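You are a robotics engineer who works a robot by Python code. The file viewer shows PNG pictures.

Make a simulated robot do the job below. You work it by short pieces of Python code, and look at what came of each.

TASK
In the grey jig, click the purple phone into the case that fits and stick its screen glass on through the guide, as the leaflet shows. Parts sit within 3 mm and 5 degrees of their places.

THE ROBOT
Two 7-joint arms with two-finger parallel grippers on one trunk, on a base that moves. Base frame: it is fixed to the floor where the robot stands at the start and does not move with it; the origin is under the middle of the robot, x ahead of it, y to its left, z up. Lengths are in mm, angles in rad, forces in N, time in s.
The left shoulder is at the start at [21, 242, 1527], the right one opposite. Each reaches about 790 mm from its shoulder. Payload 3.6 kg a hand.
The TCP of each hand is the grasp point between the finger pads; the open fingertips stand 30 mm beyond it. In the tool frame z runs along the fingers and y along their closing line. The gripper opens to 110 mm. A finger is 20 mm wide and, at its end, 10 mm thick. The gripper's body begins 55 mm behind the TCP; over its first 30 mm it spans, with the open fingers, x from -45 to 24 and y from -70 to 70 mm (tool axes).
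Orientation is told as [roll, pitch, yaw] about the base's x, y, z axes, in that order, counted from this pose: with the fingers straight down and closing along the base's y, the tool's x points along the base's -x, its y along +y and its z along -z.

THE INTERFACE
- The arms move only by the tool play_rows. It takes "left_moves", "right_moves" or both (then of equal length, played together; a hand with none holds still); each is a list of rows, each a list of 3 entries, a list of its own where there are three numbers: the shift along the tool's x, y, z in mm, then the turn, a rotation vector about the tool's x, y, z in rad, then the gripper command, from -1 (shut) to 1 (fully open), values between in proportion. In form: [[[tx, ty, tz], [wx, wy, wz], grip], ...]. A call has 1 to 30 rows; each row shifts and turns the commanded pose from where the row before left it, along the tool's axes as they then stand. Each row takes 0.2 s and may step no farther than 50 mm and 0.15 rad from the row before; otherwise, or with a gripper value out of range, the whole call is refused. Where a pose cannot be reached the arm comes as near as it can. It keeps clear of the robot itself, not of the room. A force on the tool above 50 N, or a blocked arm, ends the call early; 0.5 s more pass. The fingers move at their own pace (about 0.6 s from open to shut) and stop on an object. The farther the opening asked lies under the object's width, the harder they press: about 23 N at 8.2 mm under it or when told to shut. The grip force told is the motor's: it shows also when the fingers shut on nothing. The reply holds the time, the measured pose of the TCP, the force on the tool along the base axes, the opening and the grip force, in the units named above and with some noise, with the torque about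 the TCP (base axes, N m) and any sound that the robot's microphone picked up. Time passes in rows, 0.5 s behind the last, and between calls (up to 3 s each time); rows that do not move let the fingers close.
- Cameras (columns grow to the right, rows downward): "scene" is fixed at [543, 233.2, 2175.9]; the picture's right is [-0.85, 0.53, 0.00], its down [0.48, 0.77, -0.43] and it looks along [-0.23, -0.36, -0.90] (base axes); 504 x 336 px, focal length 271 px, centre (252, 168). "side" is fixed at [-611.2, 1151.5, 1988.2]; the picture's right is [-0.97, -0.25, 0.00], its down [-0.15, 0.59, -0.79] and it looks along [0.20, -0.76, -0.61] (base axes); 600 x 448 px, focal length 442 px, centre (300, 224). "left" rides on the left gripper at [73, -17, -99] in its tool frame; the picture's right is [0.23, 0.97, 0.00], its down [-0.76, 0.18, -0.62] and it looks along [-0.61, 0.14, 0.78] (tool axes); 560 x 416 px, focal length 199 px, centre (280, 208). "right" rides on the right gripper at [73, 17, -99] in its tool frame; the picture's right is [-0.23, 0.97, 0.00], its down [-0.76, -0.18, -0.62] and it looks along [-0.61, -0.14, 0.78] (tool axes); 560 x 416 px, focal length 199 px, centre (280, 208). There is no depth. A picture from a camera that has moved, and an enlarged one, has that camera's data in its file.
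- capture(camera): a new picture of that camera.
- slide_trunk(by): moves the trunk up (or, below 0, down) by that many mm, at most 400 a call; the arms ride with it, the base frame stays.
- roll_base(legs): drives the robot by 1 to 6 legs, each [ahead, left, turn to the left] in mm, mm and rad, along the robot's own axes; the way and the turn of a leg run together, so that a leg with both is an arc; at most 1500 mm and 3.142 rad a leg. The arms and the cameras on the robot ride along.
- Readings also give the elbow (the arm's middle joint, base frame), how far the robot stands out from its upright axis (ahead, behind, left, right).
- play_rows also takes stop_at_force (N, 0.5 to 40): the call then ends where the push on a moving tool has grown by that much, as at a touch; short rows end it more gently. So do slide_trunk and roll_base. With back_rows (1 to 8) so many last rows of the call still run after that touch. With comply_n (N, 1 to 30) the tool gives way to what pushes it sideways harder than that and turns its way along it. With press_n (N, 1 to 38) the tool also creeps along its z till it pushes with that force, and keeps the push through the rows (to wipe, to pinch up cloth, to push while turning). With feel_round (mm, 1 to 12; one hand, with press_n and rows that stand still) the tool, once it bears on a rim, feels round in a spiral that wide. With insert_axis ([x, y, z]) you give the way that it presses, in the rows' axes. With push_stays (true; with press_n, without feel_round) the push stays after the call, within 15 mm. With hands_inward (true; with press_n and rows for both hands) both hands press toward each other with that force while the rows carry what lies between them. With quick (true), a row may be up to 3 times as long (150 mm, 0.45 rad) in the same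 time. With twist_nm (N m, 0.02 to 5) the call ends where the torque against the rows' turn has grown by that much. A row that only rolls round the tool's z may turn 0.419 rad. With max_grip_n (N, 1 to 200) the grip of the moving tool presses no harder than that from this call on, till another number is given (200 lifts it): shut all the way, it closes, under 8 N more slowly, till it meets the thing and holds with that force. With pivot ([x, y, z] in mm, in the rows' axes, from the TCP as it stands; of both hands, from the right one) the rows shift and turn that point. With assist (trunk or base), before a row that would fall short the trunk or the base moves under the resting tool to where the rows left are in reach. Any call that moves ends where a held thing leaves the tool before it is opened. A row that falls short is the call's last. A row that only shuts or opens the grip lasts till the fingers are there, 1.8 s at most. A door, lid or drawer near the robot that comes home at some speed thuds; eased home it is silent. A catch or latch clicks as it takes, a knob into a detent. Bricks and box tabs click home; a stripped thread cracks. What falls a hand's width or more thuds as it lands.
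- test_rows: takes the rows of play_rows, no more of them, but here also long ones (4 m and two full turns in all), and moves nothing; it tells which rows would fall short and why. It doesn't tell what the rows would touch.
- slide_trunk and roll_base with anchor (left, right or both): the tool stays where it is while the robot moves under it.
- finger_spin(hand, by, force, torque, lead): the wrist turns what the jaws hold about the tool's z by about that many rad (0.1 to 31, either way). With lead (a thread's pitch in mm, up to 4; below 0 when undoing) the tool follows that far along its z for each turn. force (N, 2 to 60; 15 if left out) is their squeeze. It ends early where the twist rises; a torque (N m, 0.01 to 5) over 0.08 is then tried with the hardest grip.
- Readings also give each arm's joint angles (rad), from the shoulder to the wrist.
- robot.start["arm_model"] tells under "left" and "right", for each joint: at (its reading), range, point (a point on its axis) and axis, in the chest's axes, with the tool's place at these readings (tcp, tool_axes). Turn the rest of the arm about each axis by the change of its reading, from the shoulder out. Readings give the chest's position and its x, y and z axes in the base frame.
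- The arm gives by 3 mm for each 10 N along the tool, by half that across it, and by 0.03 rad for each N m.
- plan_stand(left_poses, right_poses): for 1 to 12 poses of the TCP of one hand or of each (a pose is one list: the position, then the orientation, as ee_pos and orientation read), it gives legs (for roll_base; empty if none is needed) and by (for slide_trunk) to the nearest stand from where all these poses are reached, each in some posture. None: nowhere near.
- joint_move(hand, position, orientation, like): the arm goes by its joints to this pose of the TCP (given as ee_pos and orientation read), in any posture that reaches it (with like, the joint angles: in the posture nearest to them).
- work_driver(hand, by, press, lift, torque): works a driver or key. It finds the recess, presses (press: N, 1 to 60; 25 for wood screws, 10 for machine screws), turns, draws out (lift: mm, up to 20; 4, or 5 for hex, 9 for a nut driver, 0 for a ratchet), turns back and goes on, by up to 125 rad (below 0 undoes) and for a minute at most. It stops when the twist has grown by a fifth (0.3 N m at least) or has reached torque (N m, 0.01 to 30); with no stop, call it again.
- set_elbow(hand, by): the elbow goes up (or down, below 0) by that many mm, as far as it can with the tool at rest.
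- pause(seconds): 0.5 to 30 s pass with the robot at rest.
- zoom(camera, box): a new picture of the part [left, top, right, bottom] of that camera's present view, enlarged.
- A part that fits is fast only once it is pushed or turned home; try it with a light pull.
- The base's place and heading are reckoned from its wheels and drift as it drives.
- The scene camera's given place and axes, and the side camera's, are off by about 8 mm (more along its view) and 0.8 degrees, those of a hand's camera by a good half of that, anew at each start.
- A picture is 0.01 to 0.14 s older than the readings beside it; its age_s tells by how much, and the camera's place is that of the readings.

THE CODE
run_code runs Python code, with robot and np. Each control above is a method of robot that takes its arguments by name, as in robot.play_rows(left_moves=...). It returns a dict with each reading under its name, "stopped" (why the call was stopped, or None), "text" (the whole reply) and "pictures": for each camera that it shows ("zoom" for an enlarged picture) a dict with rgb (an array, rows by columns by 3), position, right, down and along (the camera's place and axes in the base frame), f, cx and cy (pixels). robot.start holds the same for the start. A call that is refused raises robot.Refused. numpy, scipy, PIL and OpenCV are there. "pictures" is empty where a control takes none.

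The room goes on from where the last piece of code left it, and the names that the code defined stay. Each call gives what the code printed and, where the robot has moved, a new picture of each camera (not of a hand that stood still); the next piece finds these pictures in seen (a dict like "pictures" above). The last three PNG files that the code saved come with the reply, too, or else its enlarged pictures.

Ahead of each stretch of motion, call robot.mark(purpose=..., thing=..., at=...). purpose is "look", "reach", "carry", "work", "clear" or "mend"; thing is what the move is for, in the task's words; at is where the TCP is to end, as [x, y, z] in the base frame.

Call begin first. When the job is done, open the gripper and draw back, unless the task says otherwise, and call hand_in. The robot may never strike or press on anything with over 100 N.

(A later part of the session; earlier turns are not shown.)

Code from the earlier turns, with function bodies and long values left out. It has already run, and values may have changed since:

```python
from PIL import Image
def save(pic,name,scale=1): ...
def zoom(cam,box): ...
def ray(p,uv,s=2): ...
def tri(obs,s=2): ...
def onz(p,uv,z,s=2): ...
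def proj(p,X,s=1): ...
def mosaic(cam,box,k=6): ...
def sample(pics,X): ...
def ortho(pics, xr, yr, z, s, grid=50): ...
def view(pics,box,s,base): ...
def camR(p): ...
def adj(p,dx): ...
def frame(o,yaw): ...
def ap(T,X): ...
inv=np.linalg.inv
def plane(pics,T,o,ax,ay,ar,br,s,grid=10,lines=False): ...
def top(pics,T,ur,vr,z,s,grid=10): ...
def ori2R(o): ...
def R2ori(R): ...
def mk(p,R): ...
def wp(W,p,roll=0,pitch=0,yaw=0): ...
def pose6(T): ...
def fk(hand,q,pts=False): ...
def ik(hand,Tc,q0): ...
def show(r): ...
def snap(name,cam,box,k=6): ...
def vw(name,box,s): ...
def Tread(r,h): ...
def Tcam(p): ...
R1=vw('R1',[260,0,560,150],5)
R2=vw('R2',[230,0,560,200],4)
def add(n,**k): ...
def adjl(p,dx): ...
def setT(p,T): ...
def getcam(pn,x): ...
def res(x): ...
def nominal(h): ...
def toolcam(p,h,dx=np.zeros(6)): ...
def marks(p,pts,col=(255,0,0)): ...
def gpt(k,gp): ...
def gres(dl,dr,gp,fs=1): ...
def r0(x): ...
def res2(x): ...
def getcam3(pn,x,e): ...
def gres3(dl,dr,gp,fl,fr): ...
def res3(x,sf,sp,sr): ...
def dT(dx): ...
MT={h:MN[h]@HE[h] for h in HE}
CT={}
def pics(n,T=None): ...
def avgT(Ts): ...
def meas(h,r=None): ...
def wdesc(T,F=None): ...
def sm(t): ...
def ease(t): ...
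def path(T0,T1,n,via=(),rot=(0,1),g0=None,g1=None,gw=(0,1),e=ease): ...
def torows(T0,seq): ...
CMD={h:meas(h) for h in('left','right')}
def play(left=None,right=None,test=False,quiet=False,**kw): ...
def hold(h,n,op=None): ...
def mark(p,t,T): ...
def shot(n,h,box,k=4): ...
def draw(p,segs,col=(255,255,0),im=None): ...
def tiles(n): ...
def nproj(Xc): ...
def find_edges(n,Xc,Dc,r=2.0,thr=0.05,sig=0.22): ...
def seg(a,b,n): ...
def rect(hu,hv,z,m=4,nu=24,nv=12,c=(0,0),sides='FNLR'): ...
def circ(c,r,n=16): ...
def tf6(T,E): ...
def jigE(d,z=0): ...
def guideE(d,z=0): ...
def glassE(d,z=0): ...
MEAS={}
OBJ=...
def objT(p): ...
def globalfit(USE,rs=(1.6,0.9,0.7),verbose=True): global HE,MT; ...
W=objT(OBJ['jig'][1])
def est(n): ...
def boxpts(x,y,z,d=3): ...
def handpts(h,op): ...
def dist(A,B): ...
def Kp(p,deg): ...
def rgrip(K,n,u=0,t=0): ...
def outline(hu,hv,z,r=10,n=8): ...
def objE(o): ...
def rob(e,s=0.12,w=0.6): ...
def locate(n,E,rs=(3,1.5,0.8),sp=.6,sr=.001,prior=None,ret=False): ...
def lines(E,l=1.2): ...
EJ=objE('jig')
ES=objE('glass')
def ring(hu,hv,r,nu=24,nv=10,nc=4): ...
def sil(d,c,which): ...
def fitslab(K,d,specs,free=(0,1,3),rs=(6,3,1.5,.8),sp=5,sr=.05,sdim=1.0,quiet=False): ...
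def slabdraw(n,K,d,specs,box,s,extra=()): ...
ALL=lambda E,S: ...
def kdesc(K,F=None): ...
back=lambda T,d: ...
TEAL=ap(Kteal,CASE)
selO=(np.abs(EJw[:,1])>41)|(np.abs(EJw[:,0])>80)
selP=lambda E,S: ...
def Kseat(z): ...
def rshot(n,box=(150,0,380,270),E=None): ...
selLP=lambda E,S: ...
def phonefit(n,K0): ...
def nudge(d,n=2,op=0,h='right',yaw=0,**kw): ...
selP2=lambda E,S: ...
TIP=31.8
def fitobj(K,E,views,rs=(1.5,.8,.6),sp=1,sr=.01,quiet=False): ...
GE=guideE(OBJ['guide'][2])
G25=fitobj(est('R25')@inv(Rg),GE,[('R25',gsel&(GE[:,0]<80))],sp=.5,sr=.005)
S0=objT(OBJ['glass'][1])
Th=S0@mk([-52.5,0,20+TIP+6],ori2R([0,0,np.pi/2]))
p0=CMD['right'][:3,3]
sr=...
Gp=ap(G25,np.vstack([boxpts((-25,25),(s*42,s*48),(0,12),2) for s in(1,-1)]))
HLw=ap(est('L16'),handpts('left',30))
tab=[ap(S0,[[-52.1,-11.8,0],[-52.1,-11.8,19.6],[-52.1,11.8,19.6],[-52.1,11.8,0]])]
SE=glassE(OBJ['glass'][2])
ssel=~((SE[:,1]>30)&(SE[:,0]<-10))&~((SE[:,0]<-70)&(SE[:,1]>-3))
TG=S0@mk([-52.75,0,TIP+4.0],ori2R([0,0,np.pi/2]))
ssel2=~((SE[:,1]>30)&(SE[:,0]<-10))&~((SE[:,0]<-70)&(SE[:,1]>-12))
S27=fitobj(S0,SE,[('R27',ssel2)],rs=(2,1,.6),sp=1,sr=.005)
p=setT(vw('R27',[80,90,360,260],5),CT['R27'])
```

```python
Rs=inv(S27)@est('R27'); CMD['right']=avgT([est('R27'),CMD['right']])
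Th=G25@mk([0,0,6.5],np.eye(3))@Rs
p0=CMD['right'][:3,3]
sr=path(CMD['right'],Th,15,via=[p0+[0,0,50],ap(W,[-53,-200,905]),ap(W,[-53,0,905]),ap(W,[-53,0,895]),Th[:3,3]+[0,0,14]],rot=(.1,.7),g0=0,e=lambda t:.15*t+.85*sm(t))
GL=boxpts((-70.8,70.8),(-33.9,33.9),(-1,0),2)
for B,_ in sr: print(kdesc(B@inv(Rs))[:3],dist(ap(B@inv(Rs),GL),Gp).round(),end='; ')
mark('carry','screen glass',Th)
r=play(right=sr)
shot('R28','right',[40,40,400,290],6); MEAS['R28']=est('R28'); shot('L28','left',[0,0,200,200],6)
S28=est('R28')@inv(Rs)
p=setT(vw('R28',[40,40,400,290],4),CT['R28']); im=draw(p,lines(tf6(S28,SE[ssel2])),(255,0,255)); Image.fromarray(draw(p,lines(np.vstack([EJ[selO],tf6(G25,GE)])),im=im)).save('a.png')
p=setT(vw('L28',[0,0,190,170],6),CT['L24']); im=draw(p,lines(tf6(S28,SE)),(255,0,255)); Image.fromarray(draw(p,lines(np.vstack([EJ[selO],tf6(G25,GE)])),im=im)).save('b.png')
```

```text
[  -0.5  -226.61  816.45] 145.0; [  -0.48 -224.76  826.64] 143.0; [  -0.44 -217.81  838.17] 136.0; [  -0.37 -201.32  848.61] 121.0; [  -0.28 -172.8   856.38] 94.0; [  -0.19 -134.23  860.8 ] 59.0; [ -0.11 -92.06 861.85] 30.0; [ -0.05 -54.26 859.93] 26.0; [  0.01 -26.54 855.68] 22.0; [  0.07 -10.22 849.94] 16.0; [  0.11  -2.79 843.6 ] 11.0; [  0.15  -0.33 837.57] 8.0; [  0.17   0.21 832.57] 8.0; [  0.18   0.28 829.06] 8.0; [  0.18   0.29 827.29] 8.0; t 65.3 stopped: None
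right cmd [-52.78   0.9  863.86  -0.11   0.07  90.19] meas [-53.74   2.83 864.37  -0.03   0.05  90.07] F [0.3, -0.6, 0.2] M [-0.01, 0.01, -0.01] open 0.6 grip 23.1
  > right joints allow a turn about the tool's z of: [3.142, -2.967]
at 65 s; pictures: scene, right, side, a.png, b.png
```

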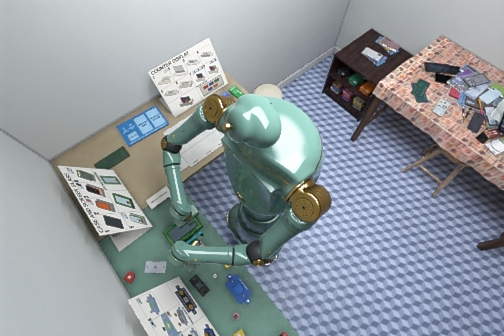

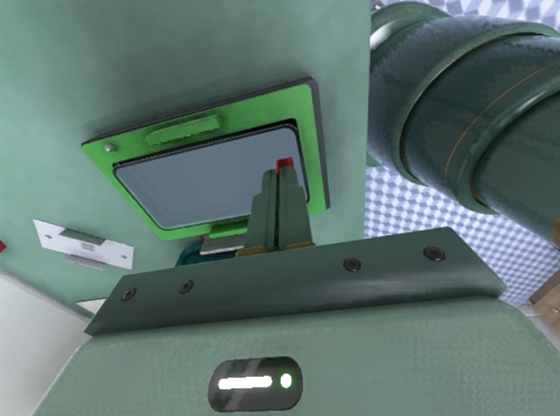

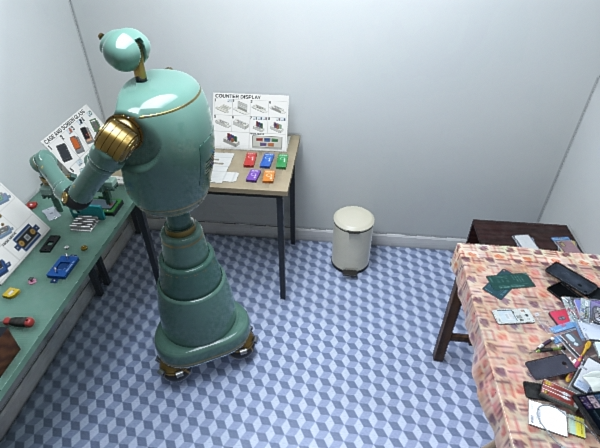

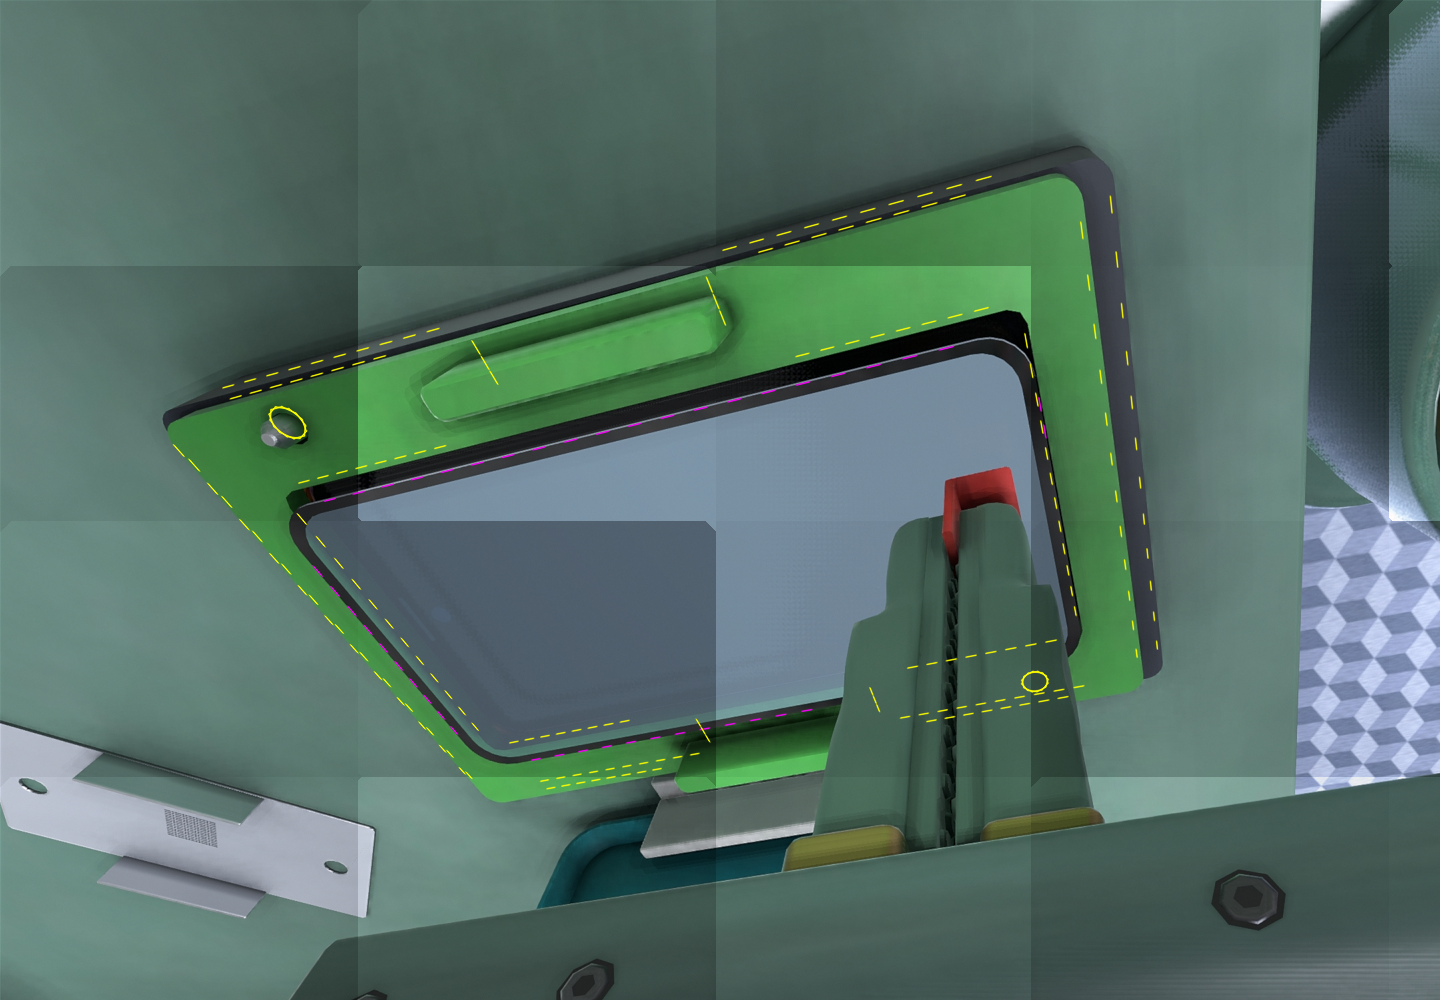

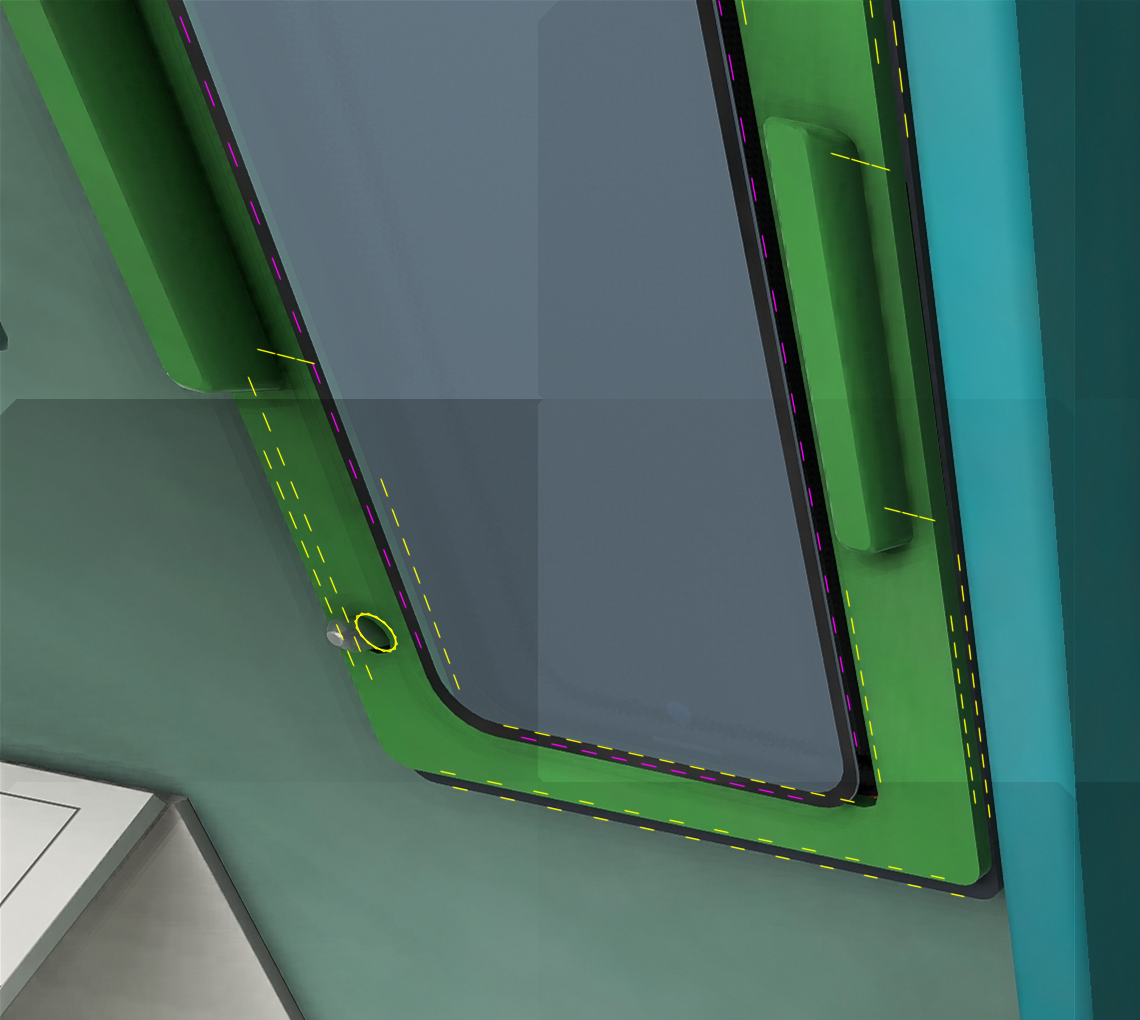

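```python
wu,wv,ou,ov=OBJ['guide'][2][:4]
GR_=np.vstack([seg([-66,-wv,0],[-30,-wv,0],10),seg([42,-wv,0],[66,-wv,0],8),seg([-ou,-44,0],[-ou,44,0],14),seg([ou,-44,0],[ou,44,0],14),seg([-76,-ov,0],[76,-ov,0],24),seg([50,ov,0],[76,ov,0],6),seg([-76,ov,0],[-72,ov,0],2)])
GL_=np.vstack([seg([35,wv,0],[66,wv,0],8),seg([-38,wv,0],[-28,wv,0],3),seg([ou,-44,0],[ou,44,0],14),seg([-30,ov,0],[76,ov,0],20),seg([35,-ov,0],[76,-ov,0],10)])
def glassfit(nr,nl,S_,rsr=(2.5,1.2,.7,.5)):
    locate(nr,tf6(G25,GR_),rs=rsr,sp=1.5,sr=.001)
    if nl: CT[nl]=CT['L24'].copy(); locate(nl,tf6(G25,GL_),rs=(1.2,.7,.5),sp=.7,sr=.0007)
    Sa=fitobj(est(nr)@inv(Rs),SE,[(nr,ssel2)],rs=(.7,.5),sp=.3,sr=.003); print('right only: glass in guide',kdesc(Sa,G25),'TCP in glass',wdesc(est(nr),Sa))
    if nl:
        Sb=fitobj(Sa,SE,[(nr,ssel2),(nl,SE[:,0]>-30)],rs=(.7,.5),sp=.5,sr=.005); print('both: glass in guide',kdesc(Sb,G25)); return Sb
    return Sa
S28=glassfit('R28','L28',None)
p=setT(vw('R28',[60,60,350,260],5),CT['R28']); im=draw(p,lines(tf6(S28,SE[ssel2])),(255,0,255)); Image.fromarray(draw(p,lines(tf6(G25,GR_)),im=im)).save('a.png')
p=setT(vw('L28',[0,0,190,170],6),CT['L28']); im=draw(p,lines(tf6(S28,SE)),(255,0,255)); Image.fromarray(draw(p,lines(tf6(G25,GL_)),im=im)).save('b.png')
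```

```text
R28 shift [ 0.17 -0.71  1.19] mrad [0.06 0.37 0.07] n 60 inl 55 TCP [-53.02   2.67 863.18  -0.03   0.07  90.07]
L28 shift [0.29 0.52 0.61] mrad [-0.24 -0.06  0.28] n 54 inl 53 TCP [ 39.29 177.57 953.4   -0.39   0.37   0.  ]
shift [0.03 0.02 0.1 ] [0.04 0.02 0.02] sd [0.09 0.06 0.16] [0.11 0.13 0.05] [(44, 42)]
right only: glass in guide [-0.26  1.67  5.85  0.04  0.1  -0.1 ] TCP in glass [-53.     0.85  36.45  -0.13   0.14  89.96]
shift [ 0.02  0.04 -0.1 ] [ 0.04 -0.08 -0.01] sd [0.07 0.04 0.07] [0.12 0.08 0.04] [(44, 44), (25, 25)]
both: glass in guide [-0.24  1.71  5.74  0.08  0.02 -0.1 ]
at 65 s; pictures: a.png, b.png
```

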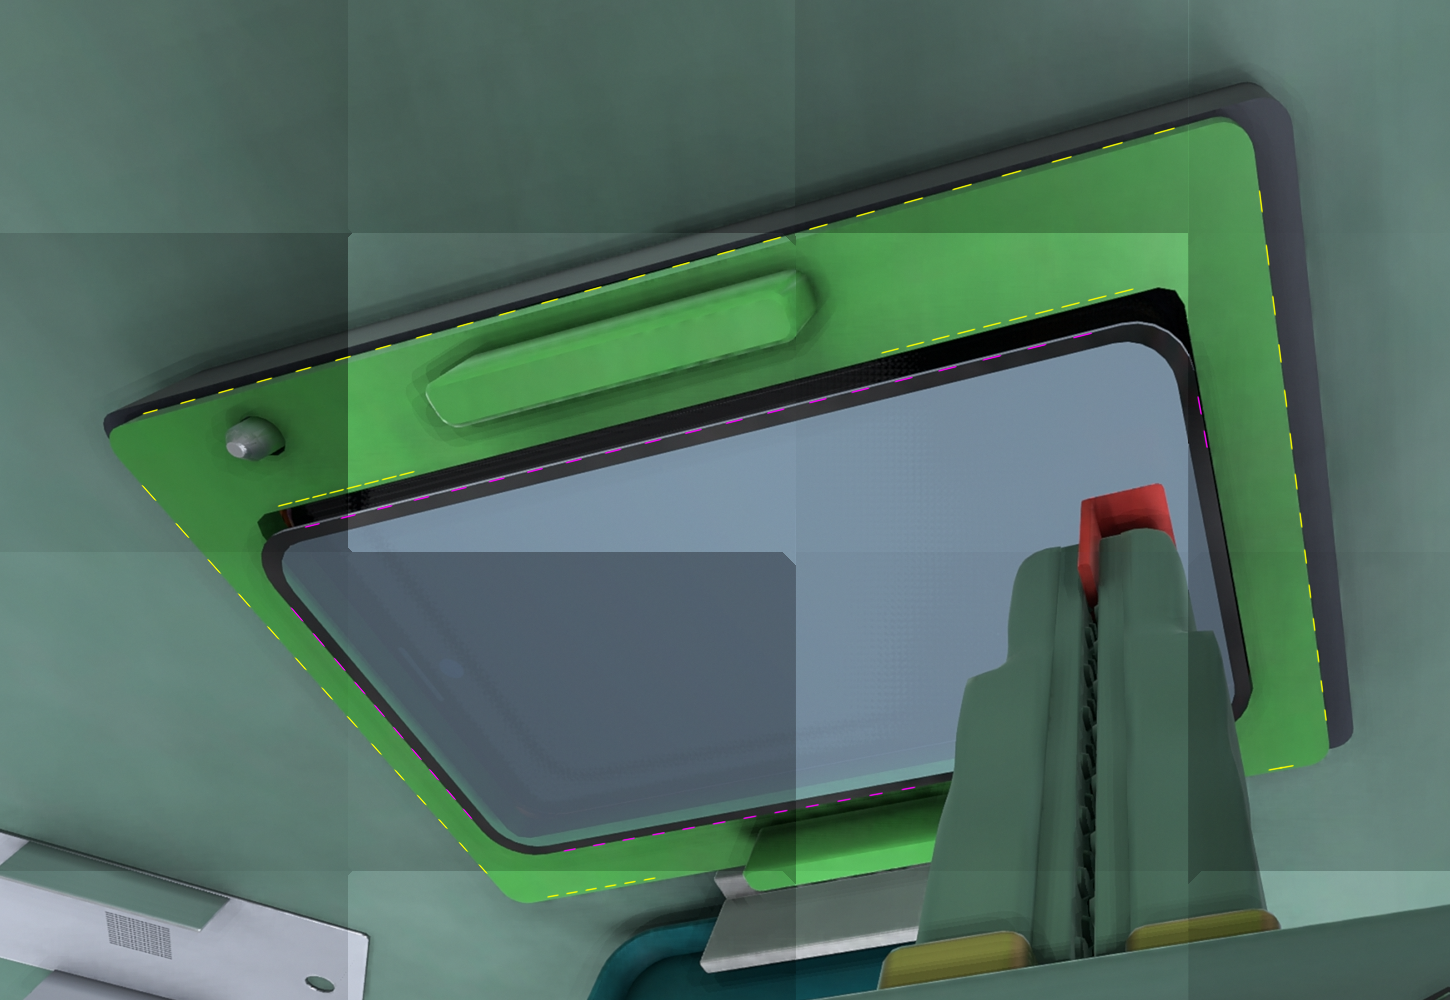

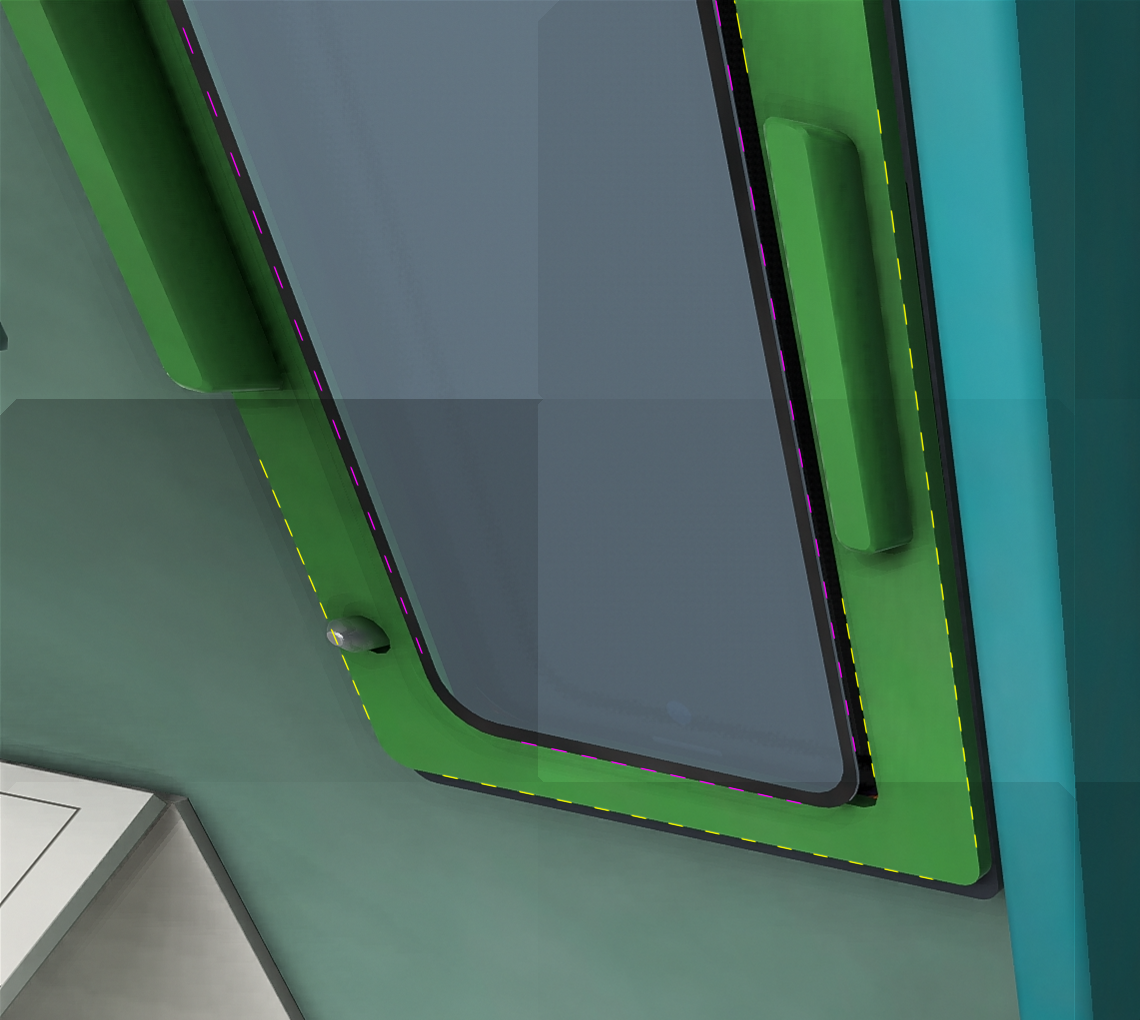

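```python
GR_=np.vstack([seg([-66,-wv,0],[66,-wv,0],30),seg([-ou,-44,0],[-ou,44,0],14),seg([ou,-44,0],[ou,44,0],14),seg([50,ov,0],[76,ov,0],8),seg([-78,ov,0],[-72,ov,0],3)])
CT['R28']=MEAS['R28']@dT(np.array([.8,-.7,.7,0,0,0]))@MT['right']
S28=glassfit('R28','L28',None,rsr=(1.5,.8,.5))
p=setT(vw('R28',[60,60,350,260],5),CT['R28']); im=draw(p,lines(tf6(S28,SE[ssel2])),(255,0,255)); Image.fromarray(draw(p,lines(tf6(G25,GR_)),im=im)).save('a.png')
p=setT(vw('L28',[0,0,190,170],6),CT['L28']); im=draw(p,lines(tf6(S28,SE)),(255,0,255)); Image.fromarray(draw(p,lines(tf6(G25,GL_)),im=im)).save('b.png')
```

```text
R28 shift [-0.03 -0.03  0.48] mrad [-0.25  0.66  0.42] n 69 inl 69 TCP [-53.     2.06 863.19  -0.01   0.09  90.05]
L28 shift [0.29 0.52 0.61] mrad [-0.24 -0.06  0.28] n 54 inl 53 TCP [ 39.29 177.57 953.4   -0.39   0.37   0.  ]
shift [0.03 0.02 0.1 ] [0.04 0.02 0.02] sd [0.09 0.06 0.16] [0.11 0.13 0.05] [(44, 42)]
right only: glass in guide [-0.25  1.04  5.84  0.02  0.11 -0.12] TCP in glass [-53.     0.85  36.45  -0.13   0.14  89.96]
shift [-0.    0.02 -0.13] [-0.12 -0.11 -0.  ] sd [0.06 0.02 0.05] [0.07 0.07 0.04] [(44, 39), (38, 38)]
both: glass in guide [-0.26  1.06  5.72 -0.09 -0.   -0.12]
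at 65 s; pictures: a.png, b.png
```

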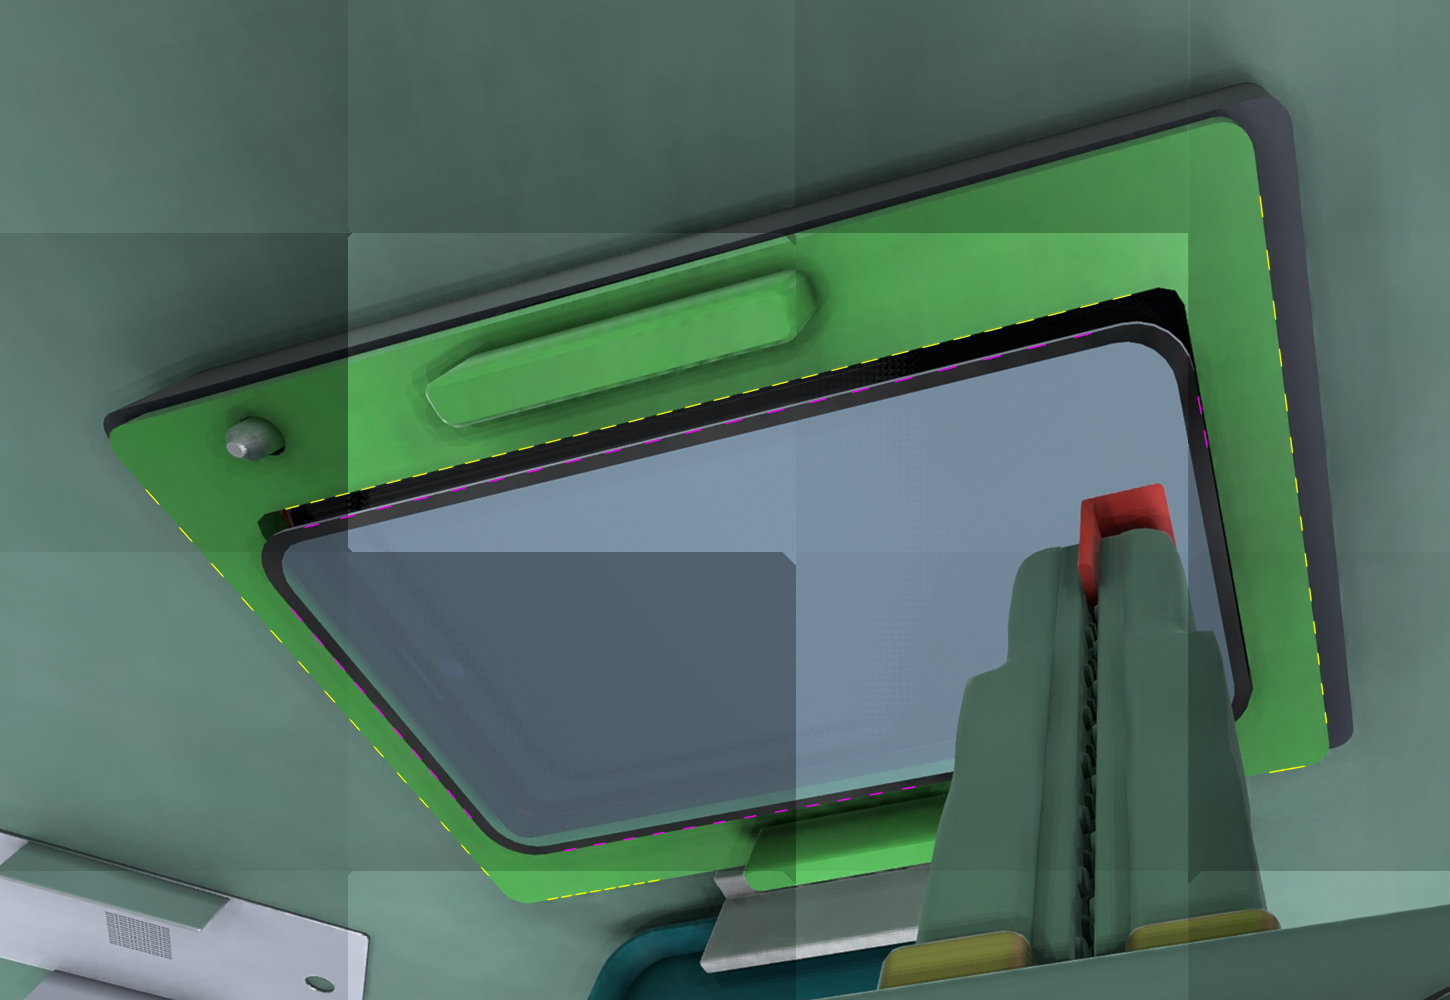

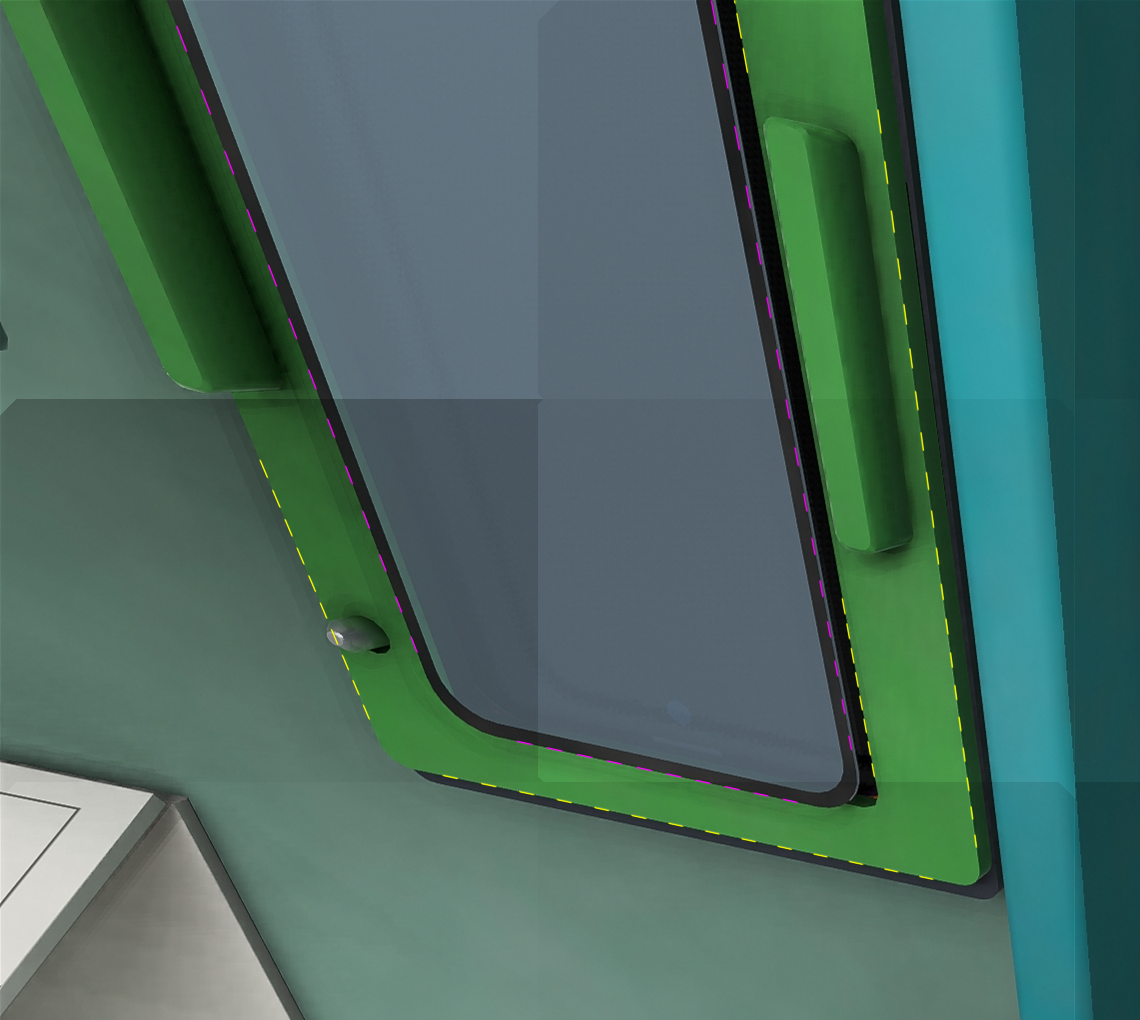

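```python
Rs=inv(S28)@est('R28')
mark('carry','screen glass',G25@mk([0,0,2.2],np.eye(3))@Rs)
r=nudge([.1,-.5,-3.4],3,yaw=.08,stop_at_force=3)
shot('R29','right',[60,60,350,260],6); MEAS['R29']=est('R29'); shot('L29','left',[0,0,190,170],6)
S29=glassfit('R29','L29',None)
p=setT(vw('R29',[60,60,350,260],5),CT['R29']); im=draw(p,lines(tf6(S29,SE[ssel2])),(255,0,255)); Image.fromarray(draw(p,lines(tf6(G25,GR_)),im=im)).save('a.png')
```

```text
t 66.2 stopped: None
right cmd [-52.68   0.4  860.46  -0.11   0.07  90.27] meas [-52.85   1.54 860.78  -0.     0.08  89.98] F [0.7, -0.8, 0.0] M [0.02, -0.01, -0.03] open 0.6 grip 22.9
  > right joints allow a turn about the tool's z of: [3.142, -2.967]
R29 shift [ 0.92 -0.86  0.38] mrad [ 0.2   0.43 -0.41] n 69 inl 69 TCP [-51.99   0.61 860.41  -0.02   0.1   90.  ]
L29 shift [0.27 0.54 0.61] mrad [-0.23 -0.07  0.28] n 54 inl 53 TCP [ 39.31 177.59 953.4   -0.39   0.37   0.  ]
shift [-0.1  -0.02  0.06] [ 0.05 -0.02 -0.03] sd [0.08 0.06 0.15] [0.11 0.12 0.05] [(44, 44)]
right only: glass in guide [ 0.65 -0.47  2.99 -0.06 -0.02 -0.2 ] TCP in glass [-52.82   0.77  36.64   0.     0.07  90.  ]
shift [ 0.09  0.04 -0.09] [-0.03 -0.01  0.  ] sd [0.08 0.02 0.05] [0.07 0.08 0.04] [(44, 44), (38, 38)]
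both: glass in guide [ 0.74 -0.43  2.91 -0.09 -0.03 -0.2 ]
at 66 s; pictures: scene, side, a.png
```

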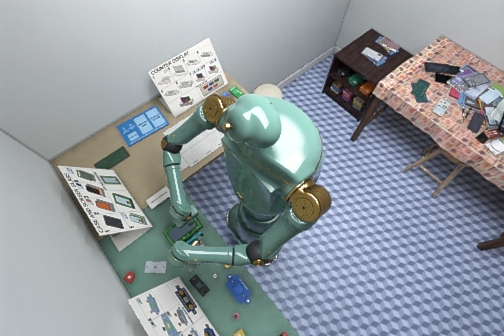

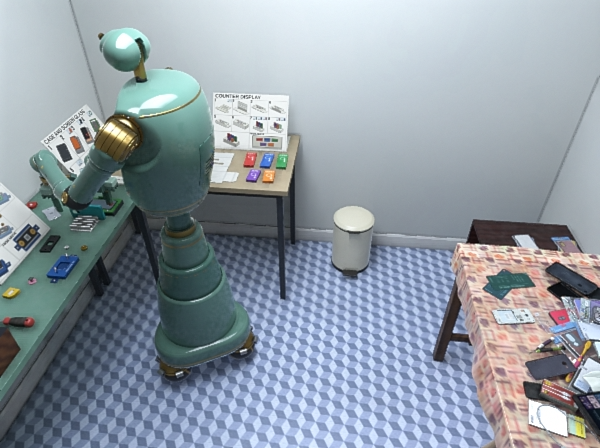

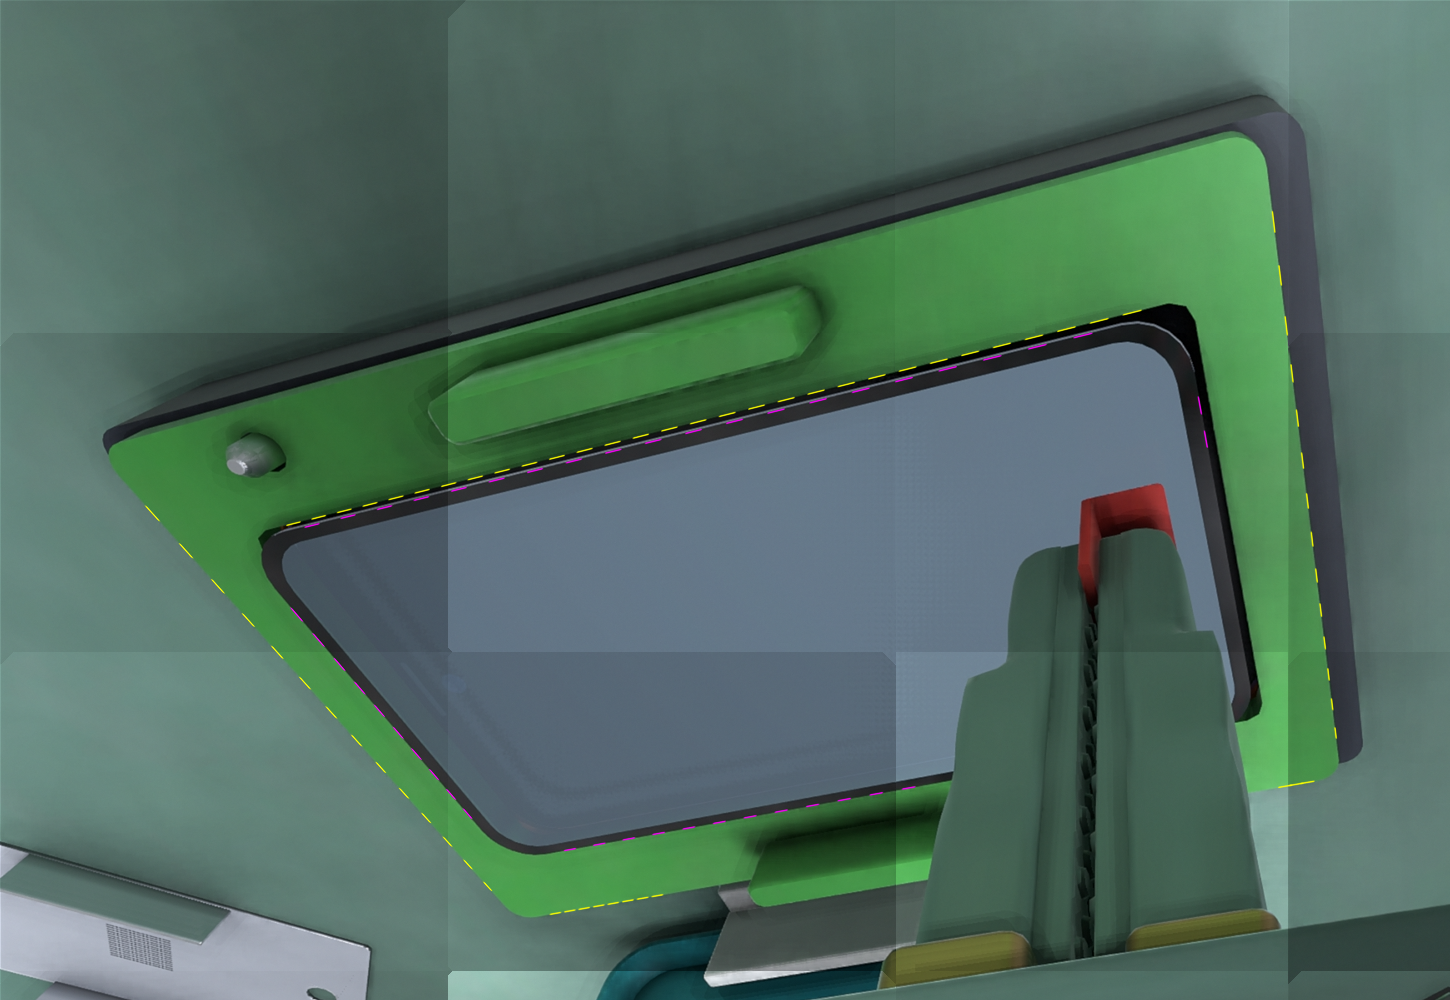

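```python
mark('carry','screen glass',G25@mk([0,0,1.8],np.eye(3))@Rs)
r=nudge([-.45,0.0,-1.1],2,yaw=.15,stop_at_force=3)
shot('R30','right',[60,60,350,260],6); MEAS['R30']=est('R30'); shot('L30','left',[0,0,190,170],6)
S30=glassfit('R30','L30',None)
p=setT(vw('R30',[60,60,350,260],5),CT['R30']); Image.fromarray(p['rgb']).save('a.png')
```

```text
t 67.1 stopped: None
right cmd [-53.13   0.4  859.36  -0.11   0.07  90.42] meas [-53.5    0.88 859.9    0.01   0.06  90.47] F [0.4, 1.0, -1.3] M [0.01, 0.03, -0.01] open 0.6 grip 23.2
  > right joints allow a turn about the tool's z of: [3.142, -2.967]
R30 shift [ 0.19 -1.15  0.83] mrad [-0.    0.58 -0.35] n 69 inl 69 TCP [-52.35   0.7  859.07   0.01   0.1   90.49]
L30 shift [0.29 0.49 0.63] mrad [-0.23 -0.08  0.28] n 54 inl 53 TCP [ 39.3  177.54 953.37  -0.39   0.37   0.  ]
shift [-0.09 -0.02  0.05] [ 0.05 -0.02 -0.03] sd [0.08 0.06 0.15] [0.11 0.12 0.05] [(44, 44)]
right only: glass in guide [ 0.29  0.08  1.62 -0.05  0.01  0.29] TCP in glass [-52.82   0.77  36.65   0.01   0.08  90.  ]
shift [ 0.16  0.05 -0.12] [-0.03  0.01  0.02] sd [0.08 0.02 0.05] [0.07 0.08 0.04] [(44, 42), (38, 38)]
both: glass in guide [ 0.45  0.12  1.49 -0.08  0.01  0.31]
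at 67 s; pictures: scene, side, a.png
```

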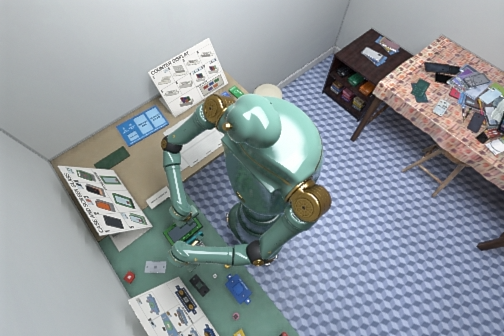

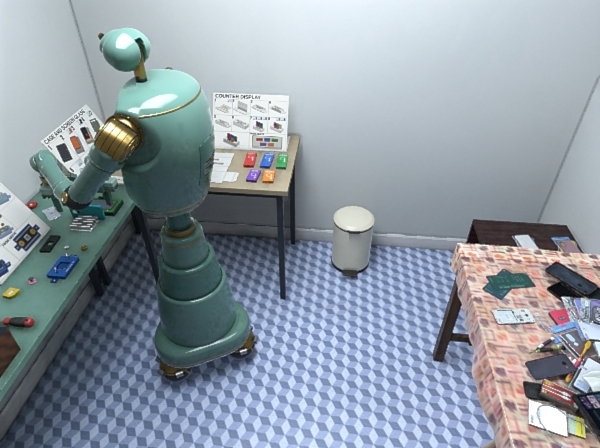

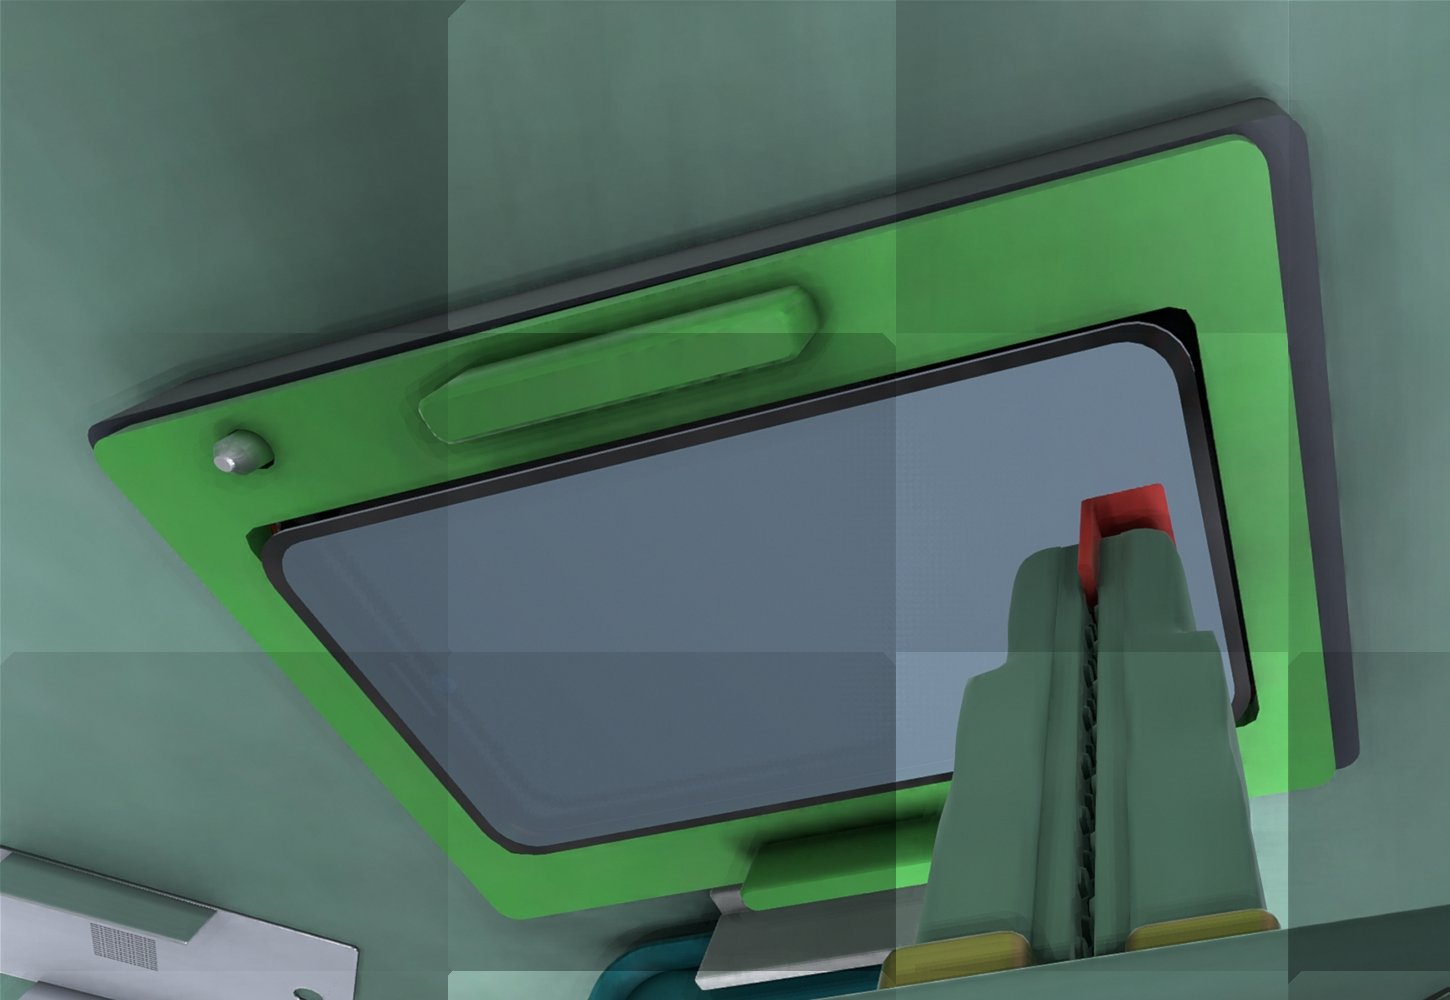

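```python
mark('carry','screen glass',G25@mk([0,0,-3.4],np.eye(3))@Rs)
r=nudge([-.25,-0.05,-6.0],6,stop_at_force=3)
shot('R31','right',[60,60,350,260],6); MEAS['R31']=est('R31'); shot('L31','left',[0,0,190,170],6)
S31=glassfit('R31',None,None)
CT['L31']=CT['L30']
p=setT(vw('R31',[60,60,350,260],5),CT['R31']); Image.fromarray(p['rgb']).save('a.png')
Image.fromarray(vw('L31',[0,0,190,170],6)['rgb']).save('b.png')
```

```text
t 68.2 stopped: stopped in row 3 (right hand): the force on the tool changed by as much as was asked; the commanded pose now lies on the row's line, as far along as the tool got
right cmd [-53.38   0.35 853.36  -0.11   0.07  90.42] meas [-53.42   0.87 859.68  -0.02   0.13  90.51] F [-0.1, 0.8, 0.5] M [-0.04, 0.02, 0.01] open 0.6 grip 22.7
  > right joints allow a turn about the tool's z of: [3.142, -2.967]
  > stopped in row 3 (right hand): the force on the tool changed by as much as was asked; the commanded pose now lies on the row's line, as far along as the tool got
R31 shift [ 1.   -1.23  1.56] mrad [-0.32  0.25  0.44] n 69 inl 63 TCP [-52.19  -0.13 858.12  -0.     0.14  90.49]
shift [-0.11 -0.07  0.18] [ 0.12  0.04 -0.03] sd [0.08 0.06 0.15] [0.11 0.12 0.05] [(44, 44)]
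right only: glass in guide [ 0.43 -0.83  0.81 -0.03  0.05  0.29] TCP in glass [-52.84   0.87  36.47  -0.05   0.15  90.  ]
at 68 s; pictures: scene, side, a.png, b.png
```

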